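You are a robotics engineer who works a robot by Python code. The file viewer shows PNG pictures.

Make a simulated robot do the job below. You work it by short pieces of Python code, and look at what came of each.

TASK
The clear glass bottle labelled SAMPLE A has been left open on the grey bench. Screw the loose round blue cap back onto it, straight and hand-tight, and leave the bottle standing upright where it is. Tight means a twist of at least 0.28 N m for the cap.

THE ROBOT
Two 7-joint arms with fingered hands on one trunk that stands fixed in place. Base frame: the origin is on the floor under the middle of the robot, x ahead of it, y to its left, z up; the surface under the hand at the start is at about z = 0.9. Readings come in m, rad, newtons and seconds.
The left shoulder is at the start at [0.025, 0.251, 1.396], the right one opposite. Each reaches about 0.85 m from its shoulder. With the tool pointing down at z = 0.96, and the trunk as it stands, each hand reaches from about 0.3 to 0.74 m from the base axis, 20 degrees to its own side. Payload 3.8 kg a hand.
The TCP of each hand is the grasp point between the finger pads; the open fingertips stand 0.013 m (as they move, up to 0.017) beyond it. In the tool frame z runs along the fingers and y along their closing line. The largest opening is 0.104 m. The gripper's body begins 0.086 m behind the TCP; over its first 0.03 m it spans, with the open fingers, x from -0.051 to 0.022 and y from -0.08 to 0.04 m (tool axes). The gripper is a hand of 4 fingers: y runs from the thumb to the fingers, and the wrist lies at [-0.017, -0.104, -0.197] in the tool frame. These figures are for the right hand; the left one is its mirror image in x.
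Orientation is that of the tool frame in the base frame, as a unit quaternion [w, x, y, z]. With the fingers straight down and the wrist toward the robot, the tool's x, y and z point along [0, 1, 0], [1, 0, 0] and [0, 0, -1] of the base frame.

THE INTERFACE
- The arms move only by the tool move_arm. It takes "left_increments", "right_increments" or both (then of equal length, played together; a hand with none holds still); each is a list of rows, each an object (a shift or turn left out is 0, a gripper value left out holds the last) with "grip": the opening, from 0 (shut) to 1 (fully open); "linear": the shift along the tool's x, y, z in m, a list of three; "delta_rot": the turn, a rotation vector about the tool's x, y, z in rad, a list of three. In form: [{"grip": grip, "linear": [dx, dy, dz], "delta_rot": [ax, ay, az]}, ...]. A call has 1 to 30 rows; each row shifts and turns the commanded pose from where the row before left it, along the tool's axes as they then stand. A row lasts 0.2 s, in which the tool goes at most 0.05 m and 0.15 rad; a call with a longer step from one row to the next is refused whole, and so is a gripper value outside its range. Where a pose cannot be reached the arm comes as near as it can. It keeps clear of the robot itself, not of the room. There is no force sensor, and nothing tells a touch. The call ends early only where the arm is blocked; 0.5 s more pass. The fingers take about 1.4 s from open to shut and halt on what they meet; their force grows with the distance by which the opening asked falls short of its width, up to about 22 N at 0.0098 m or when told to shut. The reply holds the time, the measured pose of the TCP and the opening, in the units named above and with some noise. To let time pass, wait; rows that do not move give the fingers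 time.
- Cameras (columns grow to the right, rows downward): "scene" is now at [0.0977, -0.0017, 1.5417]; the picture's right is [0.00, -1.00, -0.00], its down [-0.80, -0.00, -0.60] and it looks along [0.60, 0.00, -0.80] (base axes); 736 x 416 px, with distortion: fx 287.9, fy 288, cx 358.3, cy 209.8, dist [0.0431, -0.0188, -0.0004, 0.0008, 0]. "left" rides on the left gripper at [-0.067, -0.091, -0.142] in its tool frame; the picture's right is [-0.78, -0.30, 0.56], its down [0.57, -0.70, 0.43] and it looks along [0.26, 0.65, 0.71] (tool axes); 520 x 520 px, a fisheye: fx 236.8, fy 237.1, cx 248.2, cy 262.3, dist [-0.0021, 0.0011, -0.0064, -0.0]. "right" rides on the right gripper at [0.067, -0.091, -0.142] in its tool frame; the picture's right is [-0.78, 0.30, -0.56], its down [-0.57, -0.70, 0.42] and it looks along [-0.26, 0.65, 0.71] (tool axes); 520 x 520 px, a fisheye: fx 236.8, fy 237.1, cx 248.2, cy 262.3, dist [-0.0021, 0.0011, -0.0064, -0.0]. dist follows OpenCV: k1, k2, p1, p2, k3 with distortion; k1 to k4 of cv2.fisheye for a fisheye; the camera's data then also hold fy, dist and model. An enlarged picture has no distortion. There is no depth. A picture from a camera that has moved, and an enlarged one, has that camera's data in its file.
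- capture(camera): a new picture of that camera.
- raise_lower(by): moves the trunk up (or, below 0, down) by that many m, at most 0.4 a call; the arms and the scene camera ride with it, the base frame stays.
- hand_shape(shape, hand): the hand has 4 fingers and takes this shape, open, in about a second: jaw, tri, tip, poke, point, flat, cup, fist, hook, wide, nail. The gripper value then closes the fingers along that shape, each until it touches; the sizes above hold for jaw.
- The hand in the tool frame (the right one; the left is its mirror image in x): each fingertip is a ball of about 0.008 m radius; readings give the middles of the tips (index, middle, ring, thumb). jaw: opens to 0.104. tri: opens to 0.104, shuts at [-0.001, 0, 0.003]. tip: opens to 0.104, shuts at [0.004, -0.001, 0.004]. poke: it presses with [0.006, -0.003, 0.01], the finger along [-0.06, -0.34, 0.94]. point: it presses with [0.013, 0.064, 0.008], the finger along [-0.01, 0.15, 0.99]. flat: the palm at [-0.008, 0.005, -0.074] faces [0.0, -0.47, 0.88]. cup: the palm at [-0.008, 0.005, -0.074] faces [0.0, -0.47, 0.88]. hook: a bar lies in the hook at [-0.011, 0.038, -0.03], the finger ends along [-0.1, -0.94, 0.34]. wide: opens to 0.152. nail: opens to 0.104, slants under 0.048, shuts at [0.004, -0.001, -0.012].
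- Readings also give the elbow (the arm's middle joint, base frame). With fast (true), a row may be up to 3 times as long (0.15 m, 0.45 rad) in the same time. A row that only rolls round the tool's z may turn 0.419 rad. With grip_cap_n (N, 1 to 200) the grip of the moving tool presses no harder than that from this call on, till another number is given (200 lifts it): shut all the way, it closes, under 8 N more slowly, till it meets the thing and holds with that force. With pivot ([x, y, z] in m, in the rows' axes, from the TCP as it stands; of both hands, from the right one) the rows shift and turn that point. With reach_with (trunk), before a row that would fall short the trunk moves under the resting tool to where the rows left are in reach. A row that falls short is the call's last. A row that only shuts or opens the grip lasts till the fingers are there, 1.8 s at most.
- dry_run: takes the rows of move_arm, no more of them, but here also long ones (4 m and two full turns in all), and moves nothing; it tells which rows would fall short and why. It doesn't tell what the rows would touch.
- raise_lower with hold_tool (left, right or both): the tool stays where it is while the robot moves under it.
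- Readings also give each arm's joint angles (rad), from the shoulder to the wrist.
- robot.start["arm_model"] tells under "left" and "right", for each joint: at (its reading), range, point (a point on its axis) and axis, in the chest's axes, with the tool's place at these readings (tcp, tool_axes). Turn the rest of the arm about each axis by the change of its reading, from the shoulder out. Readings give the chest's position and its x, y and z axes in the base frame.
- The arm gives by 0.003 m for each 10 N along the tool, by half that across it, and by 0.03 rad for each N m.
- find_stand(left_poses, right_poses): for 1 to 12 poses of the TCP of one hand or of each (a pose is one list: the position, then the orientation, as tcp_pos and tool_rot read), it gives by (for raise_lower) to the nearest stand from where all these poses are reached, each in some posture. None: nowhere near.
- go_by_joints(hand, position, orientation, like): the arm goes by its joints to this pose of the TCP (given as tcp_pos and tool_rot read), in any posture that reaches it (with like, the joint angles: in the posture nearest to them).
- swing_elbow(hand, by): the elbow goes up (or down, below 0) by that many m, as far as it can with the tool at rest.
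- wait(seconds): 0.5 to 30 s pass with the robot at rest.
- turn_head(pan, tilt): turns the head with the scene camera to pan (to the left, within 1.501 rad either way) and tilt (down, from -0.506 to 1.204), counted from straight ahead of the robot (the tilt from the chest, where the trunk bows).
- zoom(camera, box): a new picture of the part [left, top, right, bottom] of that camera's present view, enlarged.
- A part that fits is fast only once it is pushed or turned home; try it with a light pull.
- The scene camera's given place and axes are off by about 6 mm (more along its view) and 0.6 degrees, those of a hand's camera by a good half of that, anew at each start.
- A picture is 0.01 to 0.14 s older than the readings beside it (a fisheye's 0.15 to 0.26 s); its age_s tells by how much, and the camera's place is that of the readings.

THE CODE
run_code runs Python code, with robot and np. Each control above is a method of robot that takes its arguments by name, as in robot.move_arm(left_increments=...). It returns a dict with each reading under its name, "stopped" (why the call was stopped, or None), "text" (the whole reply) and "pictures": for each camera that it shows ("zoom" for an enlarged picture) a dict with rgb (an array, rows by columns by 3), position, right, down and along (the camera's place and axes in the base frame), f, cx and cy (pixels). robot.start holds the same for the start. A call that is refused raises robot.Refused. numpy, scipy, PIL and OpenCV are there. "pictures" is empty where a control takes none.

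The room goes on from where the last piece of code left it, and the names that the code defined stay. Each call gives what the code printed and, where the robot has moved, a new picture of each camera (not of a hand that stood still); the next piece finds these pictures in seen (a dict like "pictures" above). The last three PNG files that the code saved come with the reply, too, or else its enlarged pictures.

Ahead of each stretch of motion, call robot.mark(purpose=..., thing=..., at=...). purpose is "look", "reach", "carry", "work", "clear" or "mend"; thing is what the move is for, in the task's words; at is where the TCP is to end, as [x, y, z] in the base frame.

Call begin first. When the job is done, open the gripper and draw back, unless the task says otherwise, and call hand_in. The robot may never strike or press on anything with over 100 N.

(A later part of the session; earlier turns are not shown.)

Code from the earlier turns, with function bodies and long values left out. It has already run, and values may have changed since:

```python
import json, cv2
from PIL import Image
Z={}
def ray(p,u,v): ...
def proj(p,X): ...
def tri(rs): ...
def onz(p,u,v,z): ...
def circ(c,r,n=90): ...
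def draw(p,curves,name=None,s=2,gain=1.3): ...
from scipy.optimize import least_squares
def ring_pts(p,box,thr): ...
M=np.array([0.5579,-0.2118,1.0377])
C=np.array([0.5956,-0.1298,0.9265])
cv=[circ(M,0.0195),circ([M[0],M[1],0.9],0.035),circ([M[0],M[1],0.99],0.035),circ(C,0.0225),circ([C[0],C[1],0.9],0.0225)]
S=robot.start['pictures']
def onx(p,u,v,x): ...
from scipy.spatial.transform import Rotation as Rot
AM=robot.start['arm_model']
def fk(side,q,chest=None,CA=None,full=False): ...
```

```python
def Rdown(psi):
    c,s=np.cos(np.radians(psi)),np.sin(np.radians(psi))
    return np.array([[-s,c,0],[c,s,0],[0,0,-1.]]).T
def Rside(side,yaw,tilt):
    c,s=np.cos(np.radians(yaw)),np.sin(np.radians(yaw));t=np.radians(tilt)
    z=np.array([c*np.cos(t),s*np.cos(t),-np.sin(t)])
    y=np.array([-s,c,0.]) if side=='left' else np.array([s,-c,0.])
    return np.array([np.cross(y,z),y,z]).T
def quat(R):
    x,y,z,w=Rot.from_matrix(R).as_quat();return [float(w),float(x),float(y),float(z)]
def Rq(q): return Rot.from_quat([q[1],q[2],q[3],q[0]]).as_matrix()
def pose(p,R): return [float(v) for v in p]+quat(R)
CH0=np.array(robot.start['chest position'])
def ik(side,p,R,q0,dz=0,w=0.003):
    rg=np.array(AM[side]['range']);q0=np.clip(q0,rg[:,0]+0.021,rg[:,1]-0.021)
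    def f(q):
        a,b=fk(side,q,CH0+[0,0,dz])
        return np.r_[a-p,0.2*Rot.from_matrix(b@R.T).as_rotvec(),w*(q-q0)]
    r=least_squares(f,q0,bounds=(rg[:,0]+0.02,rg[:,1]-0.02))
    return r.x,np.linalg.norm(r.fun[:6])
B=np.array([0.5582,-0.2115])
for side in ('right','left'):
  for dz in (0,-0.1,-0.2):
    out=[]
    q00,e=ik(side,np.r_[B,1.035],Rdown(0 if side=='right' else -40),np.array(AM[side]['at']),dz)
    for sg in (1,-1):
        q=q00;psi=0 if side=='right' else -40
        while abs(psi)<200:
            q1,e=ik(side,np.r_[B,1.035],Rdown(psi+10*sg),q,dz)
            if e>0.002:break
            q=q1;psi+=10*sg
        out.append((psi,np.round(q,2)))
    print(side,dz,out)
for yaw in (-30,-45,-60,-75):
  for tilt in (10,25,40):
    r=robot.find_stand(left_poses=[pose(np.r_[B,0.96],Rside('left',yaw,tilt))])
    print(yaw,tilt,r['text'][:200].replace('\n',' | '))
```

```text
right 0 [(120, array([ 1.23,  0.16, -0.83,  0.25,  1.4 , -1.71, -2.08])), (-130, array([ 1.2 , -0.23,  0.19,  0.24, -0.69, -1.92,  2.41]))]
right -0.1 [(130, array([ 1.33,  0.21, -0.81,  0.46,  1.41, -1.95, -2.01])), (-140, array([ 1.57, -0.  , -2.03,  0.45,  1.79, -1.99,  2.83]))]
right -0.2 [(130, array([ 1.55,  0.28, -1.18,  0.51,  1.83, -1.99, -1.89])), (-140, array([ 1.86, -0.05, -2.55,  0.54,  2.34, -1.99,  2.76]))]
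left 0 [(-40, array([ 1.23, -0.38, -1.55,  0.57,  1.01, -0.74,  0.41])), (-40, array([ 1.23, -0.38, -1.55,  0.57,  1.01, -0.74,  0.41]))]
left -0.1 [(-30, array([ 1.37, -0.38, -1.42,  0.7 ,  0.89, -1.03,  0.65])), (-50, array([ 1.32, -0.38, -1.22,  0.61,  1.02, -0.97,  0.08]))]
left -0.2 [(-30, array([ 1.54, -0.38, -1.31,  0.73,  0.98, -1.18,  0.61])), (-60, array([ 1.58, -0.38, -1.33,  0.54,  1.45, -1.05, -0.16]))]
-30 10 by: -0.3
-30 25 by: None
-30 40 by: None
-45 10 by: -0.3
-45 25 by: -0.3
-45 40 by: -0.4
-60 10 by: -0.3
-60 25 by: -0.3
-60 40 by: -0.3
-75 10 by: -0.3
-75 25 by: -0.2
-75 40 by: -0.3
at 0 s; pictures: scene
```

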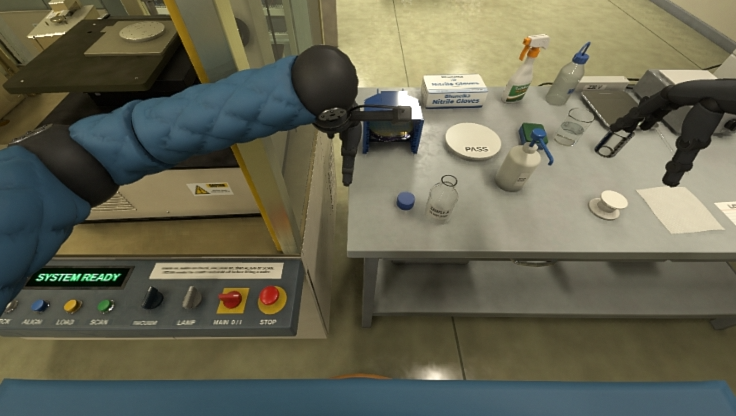

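```python
rng=np.random.default_rng(0)
for dz in (-0.1,-0.15,-0.2,-0.25):
  for yaw in (-45,-60,-75,-90,-105):
    for tilt in (0,15,30):
        q,e=ik('left',np.r_[B,0.965],Rside('left',yaw,tilt),np.array(AM['left']['at']),dz,w=0.001)
        _,_,P=fk('left',q,CH0+[0,0,dz],full=True)
        if e<0.004: print(dz,yaw,tilt,'e %.4f'%e,np.round(q,2),'elbow',np.round(P[3],3),'wr',np.round(P[5],3),np.round(P[6],3))
```

```text
-0.1 -45 15 e 0.0014 [ 0.62 -0.38 -1.13  0.84 -1.   -0.94  2.98] elbow [0.199 0.105 1.065] wr [ 0.347 -0.147  1.001] [ 0.4   -0.153  0.989]
-0.1 -45 30 e 0.0000 [ 0.92 -0.34 -1.54  0.91 -0.28 -1.19  2.83] elbow [0.258 0.114 1.117] wr [ 0.358 -0.159  1.049] [ 0.408 -0.163  1.027]
-0.1 -60 15 e 0.0001 [ 0.74 -0.18 -1.33  1.   -0.76 -0.76  2.98] elbow [0.236 0.163 1.067] wr [ 0.371 -0.096  1.   ] [ 0.421 -0.116  0.988]
-0.1 -60 30 e 0.0000 [ 0.84 -0.19 -1.37  1.09 -0.33 -0.93  2.57] elbow [0.259 0.162 1.091] wr [ 0.379 -0.109  1.049] [ 0.426 -0.125  1.027]
-0.1 -75 0 e 0.0000 [ 0.56 -0.27 -0.82  0.77  0.68  0.26  1.13] elbow [0.2   0.144 1.045] wr [ 0.407 -0.049  0.948] [ 0.45  -0.083  0.948]
-0.1 -75 15 e 0.0000 [ 0.43 -0.35 -0.53  1.02  0.03 -0.19  1.31] elbow [0.168 0.125 1.034] wr [ 0.407 -0.051  1.   ] [ 0.45  -0.083  0.988]
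-0.1 -75 30 e 0.0000 [ 0.71 -0.15 -1.07  1.12 -0.17 -0.6   2.03] elbow [0.238 0.178 1.064] wr [ 0.411 -0.066  1.049] [ 0.453 -0.094  1.027]
-0.1 -90 0 e 0.0001 [ 0.84 -0.19 -1.37  0.55  0.63  0.45  1.79] elbow [0.259 0.161 1.091] wr [ 0.454 -0.015  0.948] [ 0.487 -0.059  0.948]
-0.1 -90 15 e 0.0000 [ 0.82 -0.08 -1.21  0.88  0.74 -0.    1.4 ] elbow [0.262 0.196 1.082] wr [ 0.454 -0.017  1.   ] [ 0.487 -0.06   0.988]
-0.1 -90 30 e 0.0000 [ 0.8  -0.1  -1.08  1.02  0.47 -0.38  1.42] elbow [0.261 0.193 1.082] wr [ 0.454 -0.033  1.049] [ 0.487 -0.071  1.027]
-0.1 -105 15 e 0.0001 [ 0.81 -0.35 -0.31  0.44  1.56 -0.68 -0.34] elbow [0.259 0.13  1.108] wr [0.507 0.003 1.   ] [ 0.528 -0.046  0.988]
-0.1 -105 30 e 0.0001 [ 0.83 -0.21 -0.79  0.74  1.29 -0.54  0.26] elbow [0.266 0.162 1.099] wr [ 0.504 -0.012  1.049] [ 0.526 -0.057  1.027]
-0.15 -45 15 e 0.0000 [ 0.84 -0.29 -1.43  1.03 -0.6  -1.17  2.98] elbow [0.248 0.131 1.045] wr [ 0.347 -0.148  1.   ] [ 0.4   -0.155  0.988]
-0.15 -45 30 e 0.0000 [ 0.97 -0.3  -1.46  1.07 -0.24 -1.29  2.72] elbow [0.271 0.126 1.077] wr [ 0.358 -0.159  1.049] [ 0.408 -0.163  1.027]
-0.15 -60 15 e 0.0000 [ 0.82 -0.13 -1.37  1.18 -0.57 -0.87  2.86] elbow [0.258 0.179 1.033] wr [ 0.371 -0.096  1.   ] [ 0.421 -0.116  0.988]
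-0.15 -60 30 e 0.0000 [ 0.88 -0.16 -1.31  1.23 -0.25 -1.03  2.46] elbow [0.27  0.169 1.05 ] wr [ 0.379 -0.109  1.049] [ 0.426 -0.125  1.027]
-0.15 -75 0 e 0.0000 [ 0.45 -0.31 -0.61  1.03  0.48  0.02  1.1 ] elbow [0.174 0.136 0.983] wr [ 0.407 -0.049  0.948] [ 0.45  -0.083  0.948]
-0.15 -75 15 e 0.0000 [ 0.48 -0.27 -0.68  1.2  -0.14 -0.37  1.66] elbow [0.184 0.147 0.984] wr [ 0.407 -0.051  1.   ] [ 0.45  -0.083  0.988]
-0.15 -75 30 e 0.0000 [ 0.79 -0.11 -1.1   1.25 -0.07 -0.74  2.01] elbow [0.257 0.189 1.029] wr [ 0.411 -0.066  1.049] [ 0.453 -0.094  1.027]
-0.15 -90 0 e 0.0000 [ 0.83 -0.07 -1.24  0.88  0.72  0.22  1.61] elbow [0.264 0.199 1.034] wr [ 0.454 -0.015  0.948] [ 0.487 -0.059  0.948]
-0.15 -90 15 e 0.0000 [ 0.76 -0.06 -1.02  1.08  0.66 -0.21  1.34] elbow [0.255 0.204 1.023] wr [ 0.454 -0.017  1.   ] [ 0.487 -0.06   0.988]
-0.15 -90 30 e 0.0000 [ 0.85 -0.06 -1.06  1.16  0.45 -0.52  1.49] elbow [0.272 0.204 1.042] wr [ 0.454 -0.033  1.049] [ 0.487 -0.071  1.027]
-0.15 -105 0 e 0.0001 [ 0.81 -0.38 -0.17  0.43  1.71 -0.8  -0.4 ] elbow [0.258 0.126 1.059] wr [0.508 0.005 0.948] [ 0.529 -0.046  0.948]
-0.15 -105 15 e 0.0000 [ 0.75 -0.26 -0.53  0.78  1.43 -0.64  0.08] elbow [0.252 0.154 1.037] wr [0.508 0.003 1.   ] [ 0.529 -0.047  0.988]
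-0.15 -105 30 e 0.0000 [ 0.89 -0.12 -0.91  0.93  1.19 -0.57  0.58] elbow [0.28  0.187 1.058] wr [ 0.504 -0.012  1.049] [ 0.526 -0.057  1.027]
-0.2 -45 15 e 0.0000 [ 0.97 -0.25 -1.48  1.18 -0.43 -1.29  2.94] elbow [0.275 0.141 1.022] wr [ 0.347 -0.148  1.   ] [ 0.4   -0.155  0.988]
-0.2 -45 30 e 0.0000 [ 1.02 -0.29 -1.39  1.18 -0.19 -1.38  2.63] elbow [0.282 0.13  1.041] wr [ 0.358 -0.159  1.049] [ 0.408 -0.163  1.027]
-0.2 -60 0 e 0.0001 [ 0.6  -0.21 -1.04  1.19 -1.04 -0.65  2.98] elbow [0.21  0.159 0.947] wr [ 0.37  -0.093  0.948] [ 0.42  -0.115  0.948]
-0.2 -60 15 e 0.0000 [ 0.84 -0.12 -1.28  1.32 -0.47 -0.94  2.68] elbow [0.263 0.183 0.988] wr [ 0.371 -0.096  1.   ] [ 0.421 -0.116  0.988]
-0.2 -60 30 e 0.0000 [ 0.94 -0.16 -1.27  1.33 -0.16 -1.13  2.37] elbow [0.282 0.172 1.015] wr [ 0.379 -0.109  1.049] [ 0.426 -0.125  1.027]
-0.2 -75 0 e 0.0000 [ 0.41 -0.35 -0.53  1.2   0.24 -0.16  1.25] elbow [0.164 0.125 0.932] wr [ 0.407 -0.049  0.948] [ 0.45  -0.083  0.948]
-0.2 -75 15 e 0.0000 [ 0.6  -0.17 -0.84  1.33 -0.15 -0.54  1.89] elbow [0.216 0.172 0.947] wr [ 0.407 -0.051  1.   ] [ 0.45  -0.083  0.988]
-0.2 -75 30 e 0.0000 [ 0.87 -0.09 -1.1   1.35  0.03 -0.86  1.99] elbow [0.274 0.195 0.998] wr [ 0.411 -0.066  1.049] [ 0.453 -0.094  1.027]
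-0.2 -90 0 e 0.0000 [ 0.8  -0.04 -1.09  1.08  0.78  0.02  1.45] elbow [0.261 0.212 0.979] wr [ 0.454 -0.015  0.948] [ 0.487 -0.059  0.948]
-0.2 -90 15 e 0.0000 [ 0.78 -0.05 -0.95  1.22  0.57 -0.37  1.42] elbow [0.259 0.208 0.977] wr [ 0.454 -0.017  1.   ] [ 0.487 -0.06   0.988]
-0.2 -90 30 e 0.0000 [ 0.91 -0.04 -1.05  1.27  0.47 -0.65  1.53] elbow [0.285 0.21  1.008] wr [ 0.454 -0.033  1.049] [ 0.487 -0.071  1.027]
-0.2 -105 0 e 0.0000 [ 0.72 -0.34 -0.3   0.78  1.55 -0.74 -0.04] elbow [0.241 0.135 0.985] wr [0.508 0.005 0.948] [ 0.529 -0.046  0.948]
-0.2 -105 15 e 0.0000 [ 0.8  -0.18 -0.66  0.96  1.35 -0.62  0.38] elbow [0.263 0.175 0.991] wr [0.508 0.003 1.   ] [ 0.529 -0.047  0.988]
-0.2 -105 30 e 0.0000 [ 0.96 -0.08 -0.95  1.06  1.11 -0.63  0.78] elbow [0.294 0.2   1.023] wr [ 0.504 -0.012  1.049] [ 0.526 -0.057  1.027]
-0.25 -45 0 e 0.0001 [ 0.75 -0.29 -1.21  1.19 -0.91 -1.11  2.98] elbow [0.234 0.131 0.93 ] wr [ 0.345 -0.146  0.948] [ 0.4   -0.154  0.948]
-0.25 -45 15 e 0.0000 [ 1.01 -0.24 -1.41  1.28 -0.38 -1.35  2.82] elbow [0.285 0.144 0.986] wr [ 0.347 -0.148  1.   ] [ 0.4   -0.155  0.988]
-0.25 -45 30 e 0.0000 [ 1.09 -0.29 -1.33  1.26 -0.13 -1.46  2.56] elbow [0.293 0.13  1.01 ] wr [ 0.358 -0.159  1.049] [ 0.408 -0.163  1.027]
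-0.25 -60 0 e 0.0000 [ 0.82 -0.12 -1.26  1.32 -0.73 -0.87  2.98] elbow [0.26  0.184 0.934] wr [ 0.37  -0.093  0.948] [ 0.42  -0.115  0.948]
-0.25 -60 15 e 0.0000 [ 0.88 -0.12 -1.21  1.41 -0.37 -1.01  2.55] elbow [0.273 0.183 0.95 ] wr [ 0.371 -0.096  1.   ] [ 0.421 -0.116  0.988]
-0.25 -60 30 e 0.0000 [ 1.01 -0.16 -1.22  1.4  -0.08 -1.22  2.31] elbow [0.294 0.171 0.985] wr [ 0.379 -0.109  1.049] [ 0.426 -0.125  1.027]
-0.25 -75 0 e 0.0000 [ 0.44 -0.35 -0.56  1.34  0.06 -0.31  1.47] elbow [0.171 0.125 0.886] wr [ 0.407 -0.049  0.948] [ 0.45  -0.083  0.948]
-0.25 -75 15 e 0.0000 [ 0.72 -0.13 -0.91  1.42 -0.09 -0.68  1.98] elbow [0.244 0.186 0.917] wr [ 0.407 -0.051  1.   ] [ 0.45  -0.083  0.988]
-0.25 -75 30 e 0.0000 [ 0.95 -0.09 -1.09  1.42  0.11 -0.96  1.97] elbow [0.291 0.196 0.97 ] wr [ 0.411 -0.066  1.049] [ 0.453 -0.094  1.027]
-0.25 -90 0 e 0.0000 [ 0.76 -0.06 -0.92  1.22  0.74 -0.17  1.38] elbow [0.255 0.207 0.923] wr [ 0.454 -0.015  0.948] [ 0.487 -0.059  0.948]
-0.25 -90 15 e 0.0000 [ 0.83 -0.05 -0.92  1.32  0.53 -0.5   1.5 ] elbow [0.27  0.211 0.939] wr [ 0.454 -0.017  1.   ] [ 0.487 -0.06   0.988]
-0.25 -90 30 e 0.0000 [ 0.98 -0.04 -1.02  1.34  0.51 -0.75  1.55] elbow [0.298 0.212 0.977] wr [ 0.454 -0.033  1.049] [ 0.487 -0.071  1.027]
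-0.25 -105 0 e 0.0000 [ 0.73 -0.28 -0.43  0.96  1.47 -0.69  0.24] elbow [0.247 0.15  0.933] wr [0.508 0.005 0.948] [ 0.529 -0.046  0.948]
-0.25 -105 15 e 0.0000 [ 0.87 -0.12 -0.74  1.08  1.27 -0.62  0.63] elbow [0.279 0.191 0.955] wr [0.508 0.003 1.   ] [ 0.529 -0.047  0.988]
-0.25 -105 30 e 0.0000 [ 1.02 -0.07 -0.93  1.14  1.06 -0.71  0.91] elbow [0.306 0.205 0.992] wr [ 0.504 -0.012  1.049] [ 0.526 -0.057  1.027]
at 0 s; pictures: none, as the robot has not moved
```

```python
from scipy.spatial.transform import Slerp
last=robot.start
def cur(side,r=None):
    r=r or last
    return np.array(r[side+'_tcp_pos']),Rq(r[side+'_tool_rot'])
def rows_from(p0,R0,poses,grips=None):
    rows=[]
    for i,(p,R) in enumerate(poses):
        row={'linear':[float(v) for v in R0.T@(np.array(p)-p0)],'delta_rot':[float(v) for v in Rot.from_matrix(R0.T@R).as_rotvec()]}
        if grips is not None and grips[i] is not None: row['grip']=float(grips[i])
        rows.append(row);p0,R0=np.array(p),R
    return rows
for yaw in (-60,-75,-90):
  for tilt in (15,30,45):
    r=robot.dry_run(left_increments=rows_from(*cur('left'),[(np.r_[B,0.965],Rside('left',yaw,tilt))]))
    print(yaw,tilt,r['text'].replace('\n',' | '))
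C0=np.array([0.5958,-0.1295])
r=robot.dry_run(right_increments=rows_from(*cur('right'),[(np.r_[C0,1.1],Rdown(-25)),(np.r_[C0,0.915],Rdown(-25)),(np.r_[C0,1.08],Rdown(-25))]+[(np.r_[B,1.08],Rdown(a)) for a in (30,60,80,100)]+[(np.r_[B,1.035],Rdown(a)) for a in range(100,-131,-20)]))
print(r['text'])
```

```text
-60 15 left hand would fall short: row 1 (row 1: the arm would meet the robot's body; short by 0.027 m and 0.122 rad; the last pose is in reach with the trunk moved by -0.15 m; with reach_with the robot looks for a place from which the rows are in reach) | left fingertips at the last pose, as now bent (base frame): [[0.611, -0.185, 0.977], [0.609, -0.18, 0.955], [0.604, -0.171, 0.932], [0.505, -0.24, 0.966]]
-60 30 left hand would fall short: row 1 (row 1: the arm would meet the robot's body; short by 0.01 m and 0.035 rad; the last pose is in reach with the trunk moved by -0.1 m; with reach_with the robot looks for a place from which the rows are in reach) | left fingertips at the last pose, as now bent (base frame): [[0.612, -0.187, 0.975], [0.608, -0.178, 0.955], [0.6, -0.164, 0.936], [0.505, -0.24, 0.966]]
-60 45 every row is in reach | left fingertips at the last pose, as now bent (base frame): [[0.613, -0.189, 0.973], [0.606, -0.175, 0.956], [0.596, -0.158, 0.942], [0.505, -0.24, 0.966]]
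-75 15 left hand would fall short: row 1 (row 1: the arm would meet the robot's body; short by 0.034 m and 0.14 rad; the last pose is in reach with the trunk moved by -0.1 m; with reach_with the robot looks for a place from which the rows are in reach) | left fingertips at the last pose, as now bent (base frame): [[0.615, -0.2, 0.977], [0.615, -0.195, 0.955], [0.613, -0.185, 0.932], [0.499, -0.226, 0.966]]
-75 30 every row is in reach | left fingertips at the last pose, as now bent (base frame): [[0.616, -0.202, 0.975], [0.614, -0.192, 0.955], [0.61, -0.177, 0.936], [0.499, -0.226, 0.966]]
-75 45 every row is in reach | left fingertips at the last pose, as now bent (base frame): [[0.617, -0.204, 0.973], [0.614, -0.189, 0.956], [0.608, -0.17, 0.942], [0.499, -0.226, 0.966]]
-90 15 left hand would fall short: row 1 (row 1: the arm is stretched; short by 0.015 m and 0.052 rad; the last pose is in reach with the trunk moved by -0.1 m; with reach_with the robot looks for a place from which the rows are in reach) | left fingertips at the last pose, as now bent (base frame): [[0.616, -0.215, 0.977], [0.617, -0.21, 0.955], [0.617, -0.2, 0.932], [0.497, -0.21, 0.966]]
-90 30 every row is in reach | left fingertips at the last pose, as now bent (base frame): [[0.616, -0.218, 0.975], [0.617, -0.207, 0.955], [0.617, -0.192, 0.936], [0.497, -0.21, 0.966]]
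-90 45 every row is in reach | left fingertips at the last pose, as now bent (base frame): [[0.616, -0.22, 0.973], [0.617, -0.204, 0.956], [0.617, -0.185, 0.942], [0.497, -0.21, 0.966]]
every row is in reach
right fingertips at the last pose, as now bent (base frame): [[0.538, -0.268, 1.034], [0.517, -0.257, 1.032], [0.497, -0.244, 1.036], [0.587, -0.159, 1.035]]
at 0 s; pictures: scene
```

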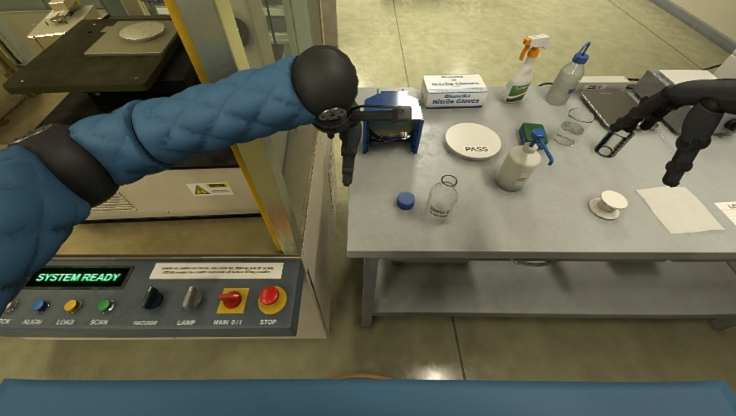

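```python
cmd={s:cur(s,robot.start) for s in ('left','right')}
cmd['left']=(cmd['left'][0],Rdown(0));cmd['right']=(cmd['right'][0],Rdown(0))
def sm(t): return 0.5-0.5*np.cos(np.pi*t)
def line(p0,R0,p1,R1,n,ease=sm):
    sl=Slerp([0,1],Rot.from_matrix([R0,R1]))
    return [(np.array(p0)+(np.array(p1)-np.array(p0))*ease(i/n),sl(min(1,max(0,ease(i/n)))).as_matrix()) for i in range(1,n+1)]
def show(r):
    for s in ('left','right'):
        p,R=cur(s,r)
        print(s,'pos',p,'err mm',np.round((p-cmd[s][0])*1e3,1),'rot err',np.round(Rot.from_matrix(R@cmd[s][1].T).as_rotvec(),4),'w',r[s+'_grip_width'],'elbow',r[s+'_elbow'],'q',r[s+'_joint angles'])
    print('clock',r['clock'],'chest',r.get('chest position'),'stopped',r['stopped'])
def build(left=None,right=None,gl=None,gr=None):
    kw={}
    if left is not None: kw['left_increments']=rows_from(*cmd['left'],left,gl)
    if right is not None: kw['right_increments']=rows_from(*cmd['right'],right,gr)
    return kw
def dry(left=None,right=None,gl=None,gr=None):
    kw=build(left,right,gl,gr)
    for k,v in kw.items(): print(k,len(v),'max step',max(np.linalg.norm(x['linear']) for x in v),max(np.linalg.norm(x['delta_rot']) for x in v))
    t=robot.dry_run(**kw)['text'];print(t);return t
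def move(left=None,right=None,gl=None,gr=None,**extra):
    global last
    r=robot.move_arm(**build(left,right,gl,gr),**extra)
    if left is not None: cmd['left']=left[-1]
    if right is not None: cmd['right']=right[-1]
    last=r;show(r)
    if r['stopped']: print(r['text'])
    return r
n=13
PR=line(*cmd['right'],np.r_[C0,1.10],Rdown(-25),n)
PL=line(*cmd['left'],[0.43,0.045,1.171],Rdown(0),8);PL+= [PL[-1]]*(n-8)
t=dry(PL,PR)
if 'every row is in reach' in t:
    robot.mark(purpose='reach',thing='round blue cap',at=[float(C0[0]),float(C0[1]),0.921])
    r=robot.hand_shape(shape='tri',hand='right');print(r['right_fingertips'])
    r=move(PL,PR,gr=list(np.linspace(1,0.68,n)))
    print(r['text'])
```

```text
left_increments 13 max step 0.01385586211084662 0.0
right_increments 13 max step 0.044294691271000594 0.05259404849697555
every row is in reach
left fingertips at the last pose, as now bent (base frame): [[0.488, 0.035, 1.169], [0.489, 0.058, 1.168], [0.489, 0.082, 1.172], [0.369, 0.047, 1.171]]
right fingertips at the last pose, as now bent (base frame): [[0.652, -0.143, 1.099], [0.644, -0.164, 1.098], [0.633, -0.185, 1.102], [0.539, -0.103, 1.101]]
[[0.0123, 0.0589, 0.0024], [-0.0111, 0.0605, 0.0032], [-0.0295, -0.0072, -0.0512], [0.0, -0.0599, 0.0008]]
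left pos [0.4302 0.0477 1.1726] err mm [0.2 2.7 1.6] rot err [0. 0. 0.] w 0.1037 elbow [0.3142, 0.3497, 1.2931] q [1.204, 0.403, -1.276, 2.136, 0.665, -1.852, 1.447]
right pos [ 0.5949 -0.1286  1.1015] err mm [-0.9  0.9  1.5] rot err [-0.0023 -0.0038  0.0016] w 0.0722 elbow [0.284, -0.3033, 1.213] q [0.908, 0.229, -0.843, 1.491, 0.187, -1.703, 1.131]
clock 4.8 chest [0.009, -0.0, 1.3947] stopped None
clock: 4.8
left_tcp_pos: [0.4302, 0.0477, 1.1726]
left_tool_rot: [0.0, 0.707, 0.707, 0.0]
left_grip_width: 0.1037
left_shape: jaw
left_fingertips: [[-0.0113, 0.0591, 0.0028], [0.0113, 0.0606, 0.0043], [0.0352, 0.0601, 0.0005], [-0.0001, -0.0598, 0.0009]]
left_joint angles: [1.204, 0.403, -1.276, 2.136, 0.665, -1.852, 1.447]
left_elbow: [0.3142, 0.3497, 1.2931]
right_tcp_pos: [0.5949, -0.1286, 1.1015]
right_tool_rot: [0.002, 0.843, 0.538, 0.001]
right_grip_width: 0.0722
right_shape: tri
right_fingertips: [[0.0114, 0.0415, 0.0049], [-0.0113, 0.0431, 0.0042], [-0.0304, -0.0068, -0.0544], [0.0001, -0.0437, 0.0024]]
right_joint angles: [0.908, 0.229, -0.843, 1.491, 0.187, -1.703, 1.131]
right_elbow: [0.284, -0.3033, 1.213]
left joints allow a turn about the tool's z of: [4.189, -1.222]
right joints allow a turn about the tool's z of: [1.222, -2.269]
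trunk travel left (down, up): [-0.546, 0.21]
chest position: [0.009, -0.0, 1.3947]
chest axes: [[0.9999, 0.0, -0.0161], [0.0, 1.0, 0.0], [0.0161, 0.0, 0.9999]]
head pan, tilt: [0.003, 0.929]
at 5 s; pictures: scene, right, left
```

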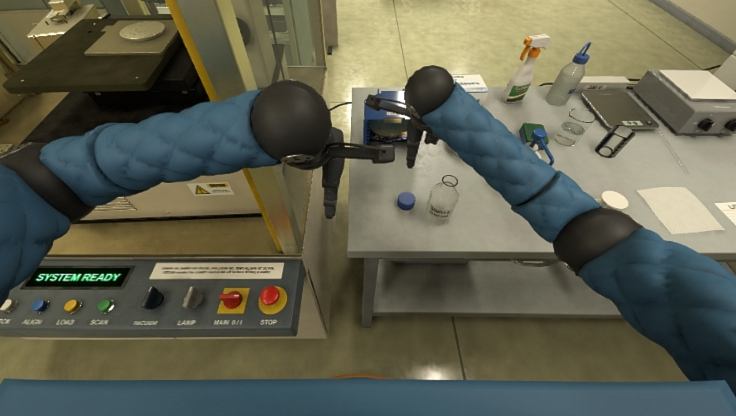

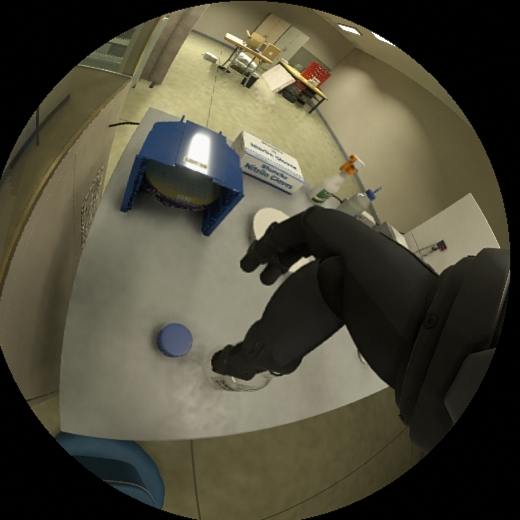

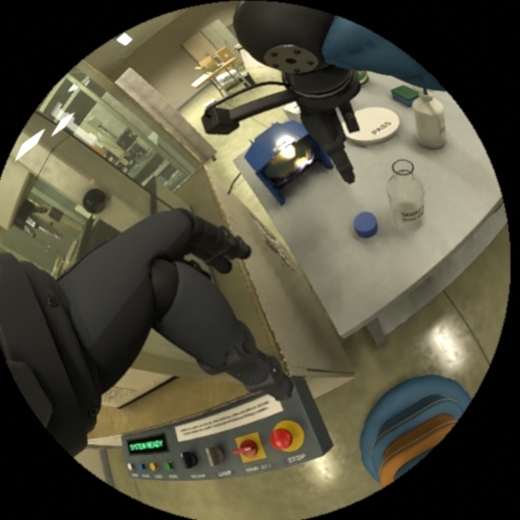

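```python
def zoom_at(cam,X,half,pic=None):
    p=pic or robot.capture(camera=cam)['pictures'][cam]
    u,v=proj(p,X)[0];W,H=p['rgb'].shape[1::-1]
    box=[int(max(0,u-half)),int(max(0,v-half)),int(min(W,u+half)),int(min(H,v+half))]
    return robot.zoom(camera=cam,box=box)['pictures']['zoom']
def blue_mask(p):
    im=cv2.GaussianBlur(p['rgb'].astype(np.float32),(0,0),1.0)
    return (im[...,2]-im[...,0])/(im.sum(2)+20)
def cap_contour(p,X,thr=0.06):
    m=(blue_mask(p)>thr).astype(np.uint8)
    cs,_=cv2.findContours(m,cv2.RETR_EXTERNAL,cv2.CHAIN_APPROX_NONE)
    uv=proj(p,X)[0]
    c=max(cs,key=lambda c:cv2.pointPolygonTest(c,(float(uv[0]),float(uv[1])),True))
    return c[:,0,:].astype(float)
def sil_res(p,pts,top,r,h,R=np.eye(3)):
    P=np.r_[circ([0,0,0],r,72),circ([0,0,-h],r,72)]@R.T+top
    hull=cv2.convexHull(proj(p,P).astype(np.float32))
    return np.array([cv2.pointPolygonTest(hull,(float(u),float(v)),True) for u,v in pts])
Z['r2']=zoom_at('right',C,30,seen['right']);Z['l3']=zoom_at('left',np.r_[0.58,-0.17,0.97],48,seen['left'])
robot.mark(purpose='reach',thing='round blue cap',at=[float(C0[0]),float(C0[1]),0.921])
r=robot.raise_lower(by=-0.09);last=r;print(r['text'])
Z['r3']=zoom_at('right',C,35)
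views=['s2','l2','r2','l3','r3']
CT={k:cap_contour(Z[k],C)[::4] for k in views}
def f(x): return np.concatenate([sil_res(Z[k],CT[k],x[:3],x[3],x[4])*np.linalg.norm(Z[k]['position']-C)/Z[k]['f']*1000 for k in views])
s=least_squares(f,np.r_[C,0.023,0.025],diff_step=None,x_scale=0.001,loss='soft_l1',jac=lambda x:np.stack([(f(x+d)-f(x-d))/4e-4 for d in np.eye(5)*2e-4],1));print(s.x,np.std(s.fun))
for k in views:
    g=lambda y:sil_res(Z[k],CT[k],np.r_[y,s.x[2]],s.x[3],s.x[4])
    t=least_squares(g,s.x[:2],jac=lambda x:np.stack([(g(x+d)-g(x-d))/4e-4 for d in np.eye(2)*2e-4],1));print(k,t.x,np.std(t.fun))
```

```text
clock: 6.4
left_tcp_pos: [0.4279, 0.0473, 1.0827]
left_tool_rot: [0.001, 0.707, 0.707, 0.0]
left_grip_width: 0.1037
left_shape: jaw
left_fingertips: [[-0.0113, 0.0591, 0.0028], [0.0113, 0.0606, 0.0043], [0.0352, 0.0601, 0.0005], [-0.0001, -0.0598, 0.0009]]
left_joint angles: [0.983, 0.304, -1.042, 2.171, 0.457, -2.019, 1.229]
left_elbow: [0.2991, 0.3241, 1.1333]
right_tcp_pos: [0.5924, -0.1281, 1.0125]
right_tool_rot: [-0.001, 0.842, 0.539, 0.0]
right_grip_width: 0.0722
right_shape: tri
right_fingertips: [[0.0114, 0.0415, 0.0049], [-0.0113, 0.0431, 0.0042], [-0.0304, -0.0068, -0.0544], [0.0001, -0.0437, 0.0024]]
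right_joint angles: [0.752, 0.044, -0.534, 1.539, -0.126, -1.742, 0.862]
right_elbow: [0.2644, -0.2515, 1.0771]
trunk travel left (down, up): [-0.456, 0.3]
chest position: [0.0181, -0.0003, 1.3047]
chest axes: [[0.9992, 0.0, -0.0402], [0.0, 1.0, 0.0], [0.0402, 0.0, 0.9992]]
head pan, tilt: [0.003, 0.929]
[ 0.5993 -0.1306  0.9215  0.0232  0.0256] 1.043233846450167
s2 [ 0.6001 -0.1313] 0.8434715455597035
l2 [ 0.5983 -0.1294] 1.4979443144589981
r2 [ 0.5991 -0.131 ] 4.029890851945823
l3 [ 0.5984 -0.1303] 0.4666477894546016
r3 [ 0.6004 -0.1312] 4.5712951143190255
at 6 s; pictures: scene, right, left, 038_zoom.png, 039_zoom.png, 042_zoom.png
```

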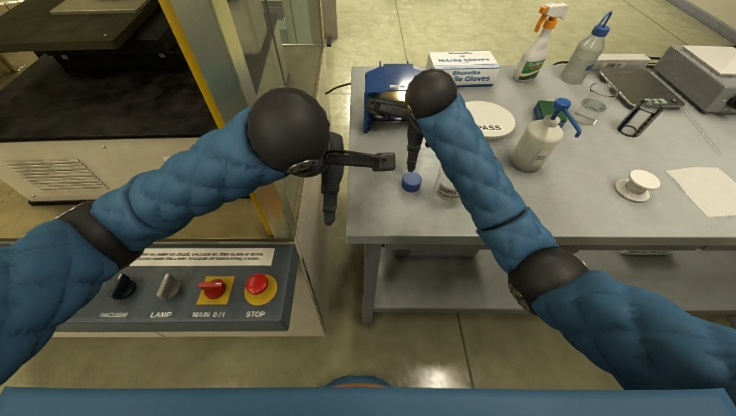

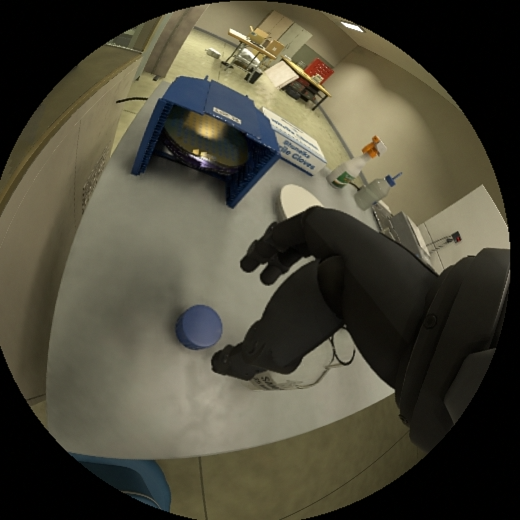

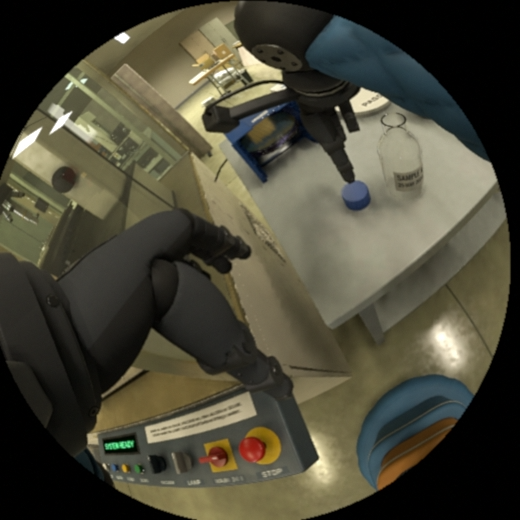

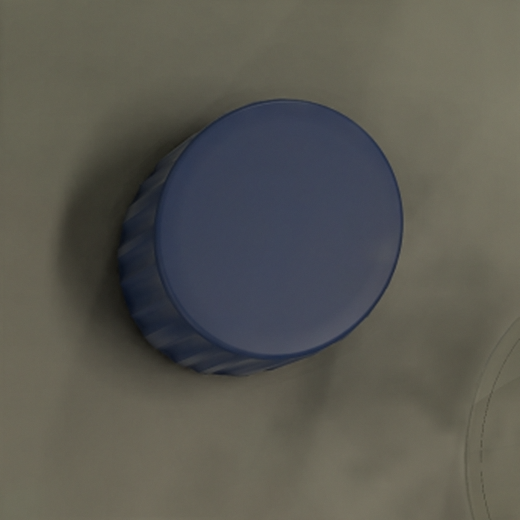

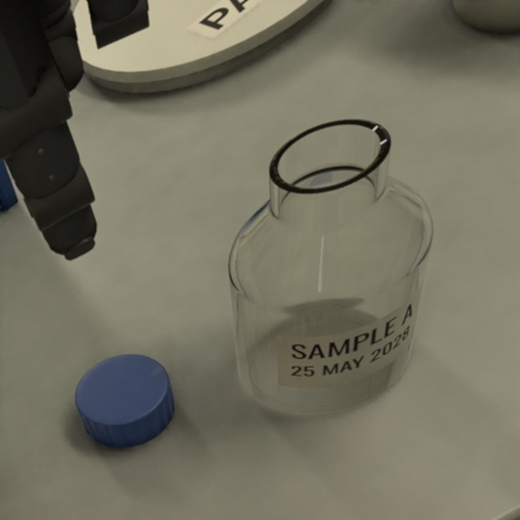

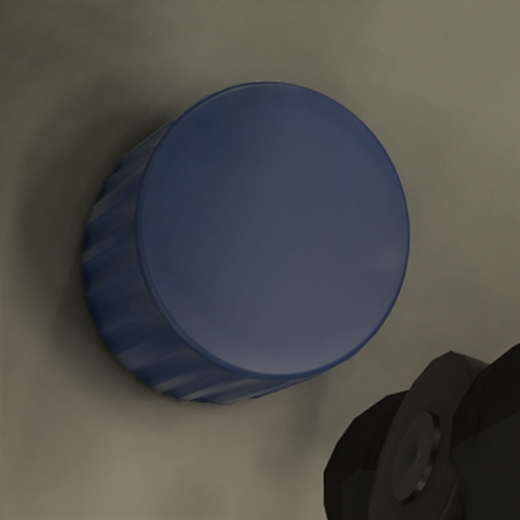

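```python
Z['l4']=zoom_at('left',np.r_[0.598,-0.13,0.915],24);Z['l5']=zoom_at('left',M,24)
Z['s4']=zoom_at('scene',np.r_[0.598,-0.13,0.915],22)
def cap_contour(p,X,thr=None):
    b=blue_mask(p);uv=proj(p,X)[0]
    if thr is None: thr=np.median(b[b<0.0])+0.075
    m=(b>thr).astype(np.uint8)
    m=cv2.morphologyEx(m,cv2.MORPH_OPEN,np.ones((3,3),np.uint8))
    cs,_=cv2.findContours(m,cv2.RETR_EXTERNAL,cv2.CHAIN_APPROX_NONE)
    c=max(cs,key=lambda c:cv2.pointPolygonTest(c,(float(uv[0]),float(uv[1])),True))
    hull=cv2.convexHull(c);mm=np.zeros_like(m);cv2.fillConvexPoly(mm,hull,1)
    cs,_=cv2.findContours(mm,cv2.RETR_EXTERNAL,cv2.CHAIN_APPROX_NONE)
    return cs[0][:,0,:].astype(float)
views=['s2','s4','l2','l3','l4','r2','r3']
CT={k:cap_contour(Z[k],np.r_[0.598,-0.13,0.92]) for k in views}
CT={k:v[np.linspace(0,len(v)-1,50).astype(int)] for k,v in CT.items()}
tiles=[]
for k in views:
    im=np.clip(Z[k]['rgb']*1.4,0,255).astype(np.uint8)
    for u,v in CT[k]: cv2.circle(im,(int(u),int(v)),1,(255,255,0),-1)
    lo=np.maximum(CT[k].min(0)-20,0).astype(int);hi=(CT[k].max(0)+20).astype(int)
    tiles.append(cv2.resize(im[lo[1]:hi[1],lo[0]:hi[0]],(400,400)))
tiles.append(tiles[0]*0)
Image.fromarray(np.vstack([np.hstack(tiles[:4]),np.hstack(tiles[4:])])).save('a.png')
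Image.fromarray(Z['l5']['rgb']).save('b.png')
for k in Z: print(k,Z[k]['position'],Z[k]['along'],Z[k]['f'])
```

```text
s1 [ 0.0977 -0.0017  1.5417] [ 0.5971  0.0032 -0.8022] 1498.8
r1 [ 0.3507 -0.3687  1.373 ] [ 0.6471 -0.2622 -0.7159] 775.3
l1 [ 0.4082 -0.0461  1.3137] [ 0.6467  0.2661 -0.7148] 649.8
s2 [ 0.0977 -0.0017  1.5417] [ 0.5971  0.0032 -0.8022] 1820.4
s3 [ 0.0977 -0.0017  1.5417] [ 0.5971  0.0032 -0.8022] 549.0
l2 [ 0.4082 -0.0461  1.3137] [ 0.6467  0.2661 -0.7148] 1766.8
r2 [ 0.5391 -0.0308  1.2423] [ 0.4801 -0.5119 -0.7124] 1625.0
l3 [ 0.3394 -0.0199  1.3138] [ 0.6464  0.2659 -0.7152] 738.4
r3 [ 0.5398 -0.0305  1.1544] [ 0.4769 -0.5094 -0.7163] 1519.0
l4 [ 0.3374 -0.0186  1.224 ] [ 0.6474  0.2648 -0.7147] 1808.0
l5 [ 0.3374 -0.0186  1.224 ] [ 0.6474  0.2648 -0.7147] 1007.7
s4 [0.1097 0.0004 1.4518] [ 0.5968  0.0022 -0.8024] 2727.1
at 6 s; pictures: a.png, b.png
```

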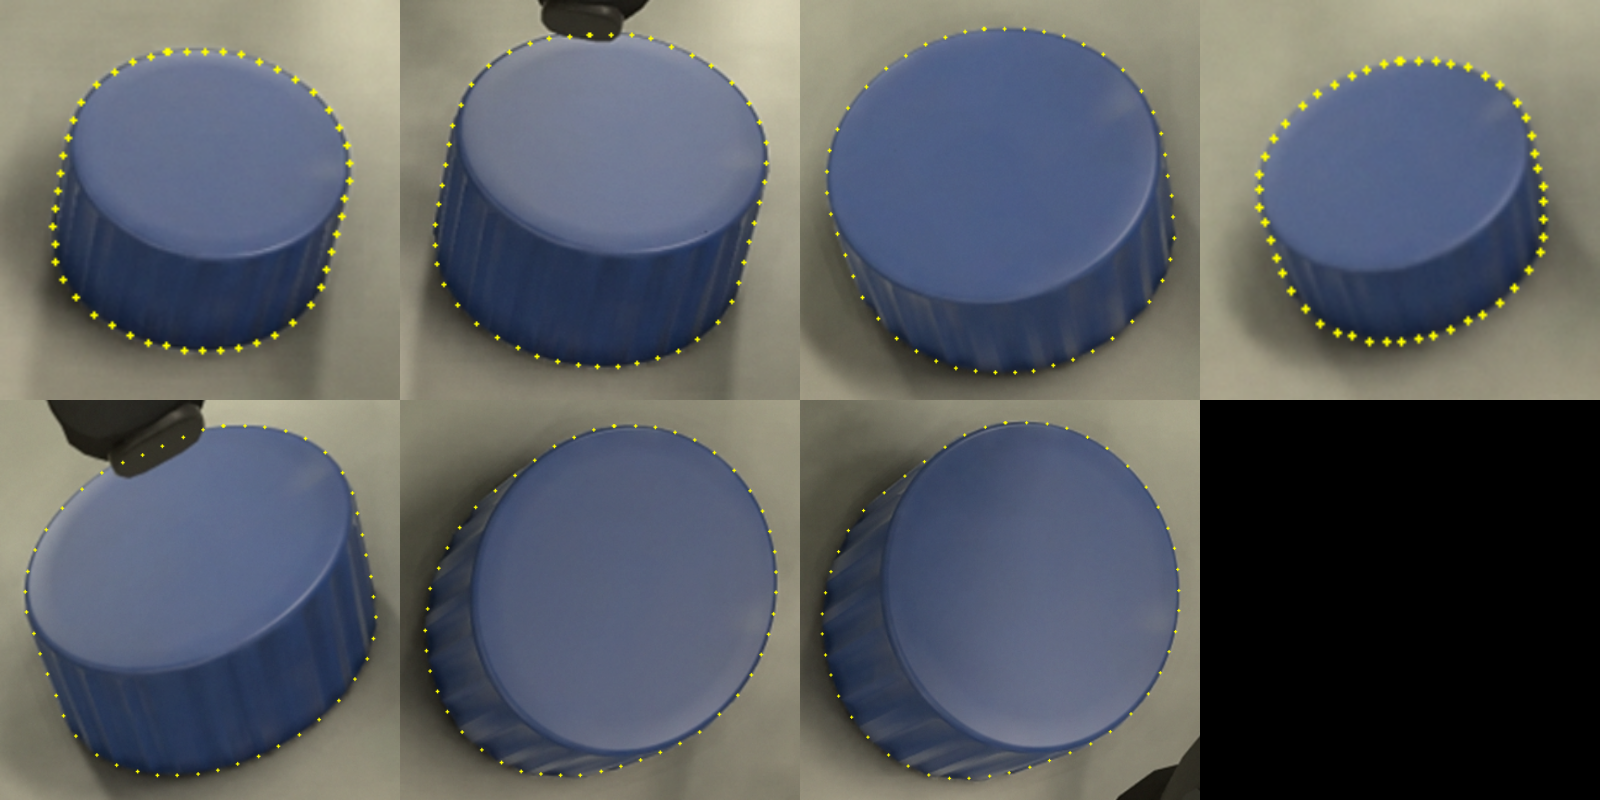

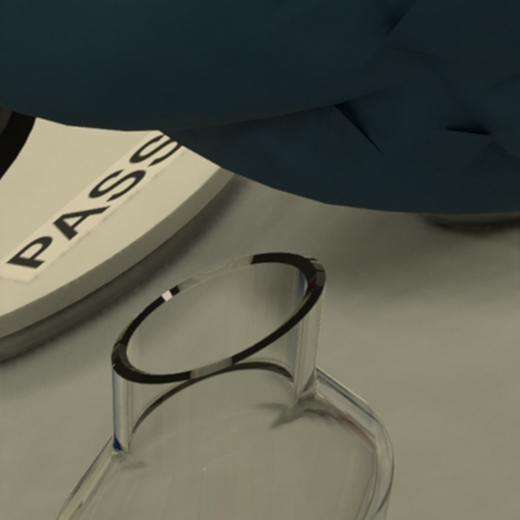

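```python
def adj(p,e):
    A=np.array([p['right'],p['down'],p['along']]).T
    A2=A@Rot.from_rotvec(e[3:]).as_matrix()
    q=dict(p);q['position']=p['position']+A@e[:3];q['right'],q['down'],q['along']=A2.T
    return q
def ring_mid(p,X,r=0.0169,thr=50):
    g=p['rgb'].astype(float).mean(2)
    pts=np.argwhere(g<thr)[:,::-1].astype(float)
    d=(pts[:,0:1]-p['cx'])/p['f']*p['right']+(pts[:,1:2]-p['cy'])/p['f']*p['down']+p['along']
    P=p['position']+d*((X[2]-p['position'][2])/d[:,2:3]);P=P[:,:2]
    c=np.array(X[:2])
    for tol in (0.004,0.0025,0.0018):
        k=np.abs(np.linalg.norm(P-c,axis=1)-r)<tol
        c=least_squares(lambda x:np.linalg.norm(P[k]-x,axis=1)-r,c,loss='cauchy',f_scale=0.001).x
    a=np.arctan2(*(P[k]-c).T[::-1]);out=[]
    for b in np.arange(-np.pi,np.pi,np.pi/15):
        j=(a>b)&(a<b+0.1)
        if j.sum()>4: out.append(pts[k][j].mean(0))
    return np.array(out)
def ring_res(p,pts,X,r):
    d=(pts[:,0:1]-p['cx'])/p['f']*p['right']+(pts[:,1:2]-p['cy'])/p['f']*p['down']+p['along']
    P=p['position']+d*((X[2]-p['position'][2])/d[:,2:3])
    return (np.linalg.norm(P[:,:2]-X[:2],axis=1)-r)*1000
RG={k:ring_mid(Z[k],M) for k in ['s2','r1','l1','l3','l5']}
grp={'s2':0,'s4':1,'l1':2,'l2':2,'l3':3,'l4':4,'l5':4,'r1':5,'r2':6,'r3':7}
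def unpack(x):
    return x[:3],x[3],x[4],x[5:8],x[8],{c:x[9+6*i:15+6*i] for i,c in enumerate('slr')},x[27:].reshape(-1,6)
sig={'s':np.r_[.004,.004,.007,[.007]*3],'l':np.r_[.0022,.0022,.0035,[.004]*3],'r':np.r_[.0022,.0022,.0035,[.004]*3]}
def f(x):
    c,r,h,m,rm,E,V=unpack(x);out=[]
    for k in CT:
        p=adj(Z[k],E[k[0]]+V[grp[k]])
        out.append(sil_res(p,CT[k],c,r,h)*np.linalg.norm(p['position']-c)/p['f']*1000/0.5)
    for k in RG: out.append(ring_res(adj(Z[k],E[k[0]]+V[grp[k]]),RG[k],m,rm)/0.4)
    out+=[E[k]/sig[k] for k in E]+[(V/np.r_[[.0003]*3,[.0015]*3]).ravel()]
    return np.concatenate(out)
def numjac(f,h=1e-4): return lambda x:np.stack([(f(x+d)-f(x-d))/(2*h) for d in np.eye(len(x))*h],1)
x0=np.r_[0.598,-0.13,0.924,0.023,0.025,M,0.0169,np.zeros(18+48)]
s=least_squares(f,x0,jac=numjac(f),x_scale=0.001,max_nfev=15)
c,r_,h,m,rm,E,V=unpack(s.x);sd=np.sqrt(np.diag(np.linalg.inv(s.jac.T@s.jac)))
print(c,r_,h,m,rm,E,np.std(s.fun));print(sd[:9])
```

```text
[ 0.5957 -0.1298  0.9253] 0.023603743727668748 0.024302304059906858 [ 0.5595 -0.2127  1.0352] 0.017023162707613435 {'s': array([-0.0001,  0.0022,  0.0028,  0.0018, -0.0003,  0.0026]), 'l': array([ 0.0001, -0.0018,  0.0002, -0.0022,  0.0018,  0.0008]), 'r': array([ 0.0007,  0.002 , -0.0013, -0.0022,  0.0014,  0.0041])} 0.4298217478389416
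[0.0016 0.0015 0.0022 0.0001 0.0002 0.0015 0.0015 0.002  0.0001]
at 6 s; pictures: none, as the robot has not moved
```

```python
CAP=c.copy();MO=m.copy();ECAM=E
for s_ in ('left','right'): cmd[s_]=cur(s_)
cmd['left']=(cmd['left'][0],Rdown(0))
PR=line(*cmd['right'],np.r_[CAP[:2],0.9195],Rdown(-25),7)
t=dry(None,PR)
if 'every row is in reach' in t:
    robot.mark(purpose='reach',thing='round blue cap',at=[float(CAP[0]),float(CAP[1]),0.9195])
    r=move(None,PR,gr=list(np.linspace(0.68,0.6,7)))
    print(r['right_fingertips'])
    Z['r4']=zoom_at('right',CAP,75);Z['l6']=zoom_at('left',CAP,45)
```

```text
right_increments 7 max step 0.020711101276707253 0.0010683666645466949
every row is in reach
right fingertips at the last pose, as now bent (base frame): [[0.64, -0.138, 0.915], [0.632, -0.158, 0.915], [0.578, -0.154, 0.973], [0.558, -0.112, 0.916]]
left pos [0.428  0.0477 1.0819] err mm [ 0.1  0.4 -0.8] rot err [0. 0. 0.] w 0.1037 elbow [0.299, 0.326, 1.1342] q [0.984, 0.305, -1.042, 2.169, 0.459, -2.018, 1.227]
right pos [ 0.5974 -0.1305  0.9182] err mm [ 1.7 -0.7 -1.3] rot err [-0.0011  0.0017 -0.0028] w 0.063 elbow [0.2463, -0.2561, 1.0575] q [0.67, 0.072, -0.606, 1.372, -0.133, -1.51, 0.977]
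clock 8.3 chest [0.0182, 0.0001, 1.3058] stopped None
[[0.0102, 0.0388, 0.0041], [-0.0116, 0.0391, 0.0025], [-0.0304, -0.0068, -0.0544], [-0.0007, -0.0388, 0.0029]]
at 8 s; pictures: scene, right, 053_zoom.png, 055_zoom.png
```

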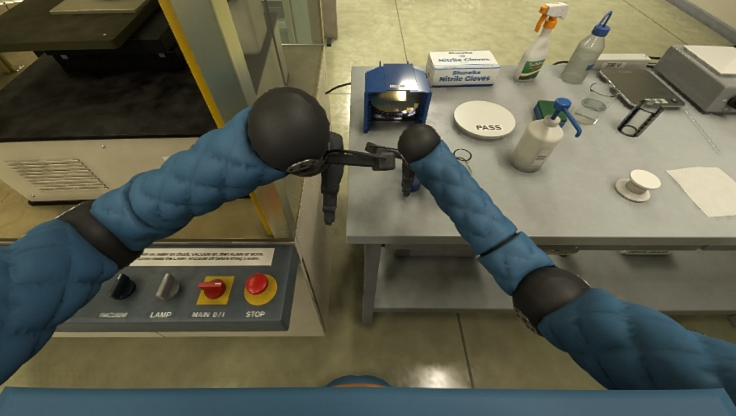

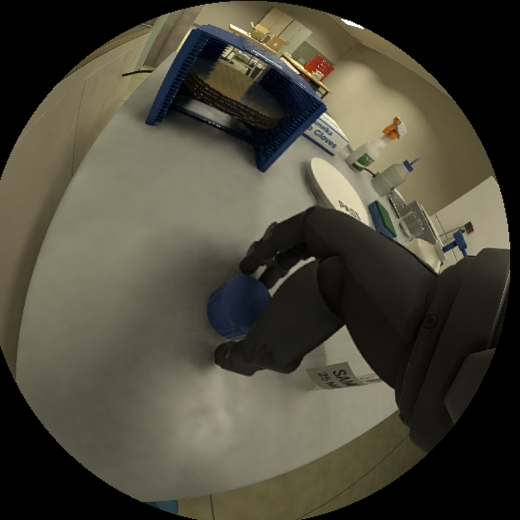

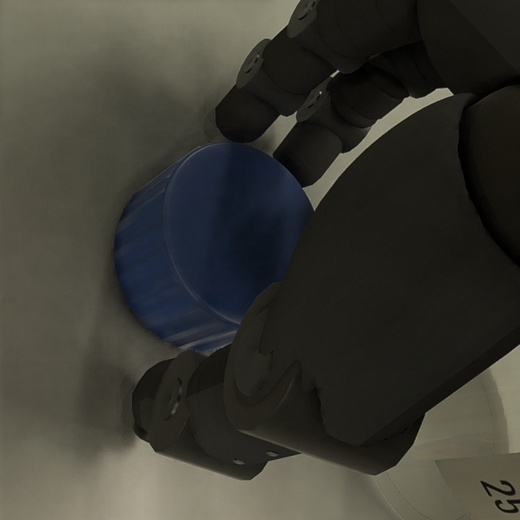

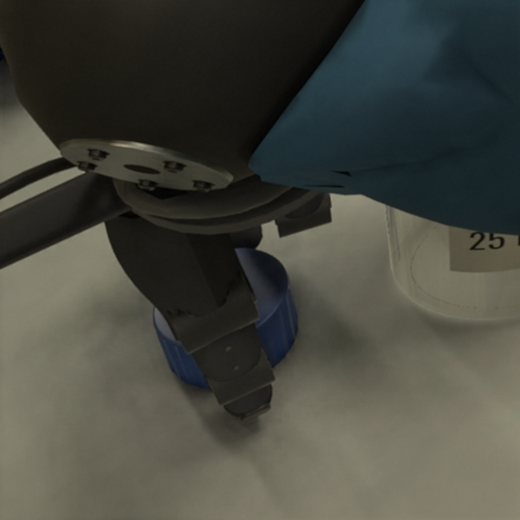

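```python
r=move(None,[cmd['right']],gr=[0.0])
print(r['right_fingertips'])
Z['r5']=zoom_at('right',CAP,60);Z['l7']=zoom_at('left',CAP,30);Z['s5']=zoom_at('scene',CAP,25)
```

```text
left pos [0.428  0.0477 1.0817] err mm [ 0.1  0.4 -1. ] rot err [0. 0. 0.] w 0.1037 elbow [0.2972, 0.3238, 1.1334] q [0.983, 0.305, -1.042, 2.169, 0.457, -2.018, 1.227]
right pos [ 0.5975 -0.1305  0.9177] err mm [ 1.8 -0.7 -1.8] rot err [-0.0005  0.0044 -0.0028] w 0.0378 elbow [0.2463, -0.2561, 1.0575] q [0.67, 0.072, -0.606, 1.37, -0.134, -1.508, 0.977]
clock 9.8 chest [0.0182, 0.0001, 1.3058] stopped None
[[0.0095, 0.0257, 0.0044], [-0.011, 0.0254, 0.0041], [-0.0302, -0.0074, -0.0569], [0.0007, -0.0289, 0.0031]]
at 10 s; pictures: scene, right, 059_zoom.png, 061_zoom.png, 063_zoom.png
```

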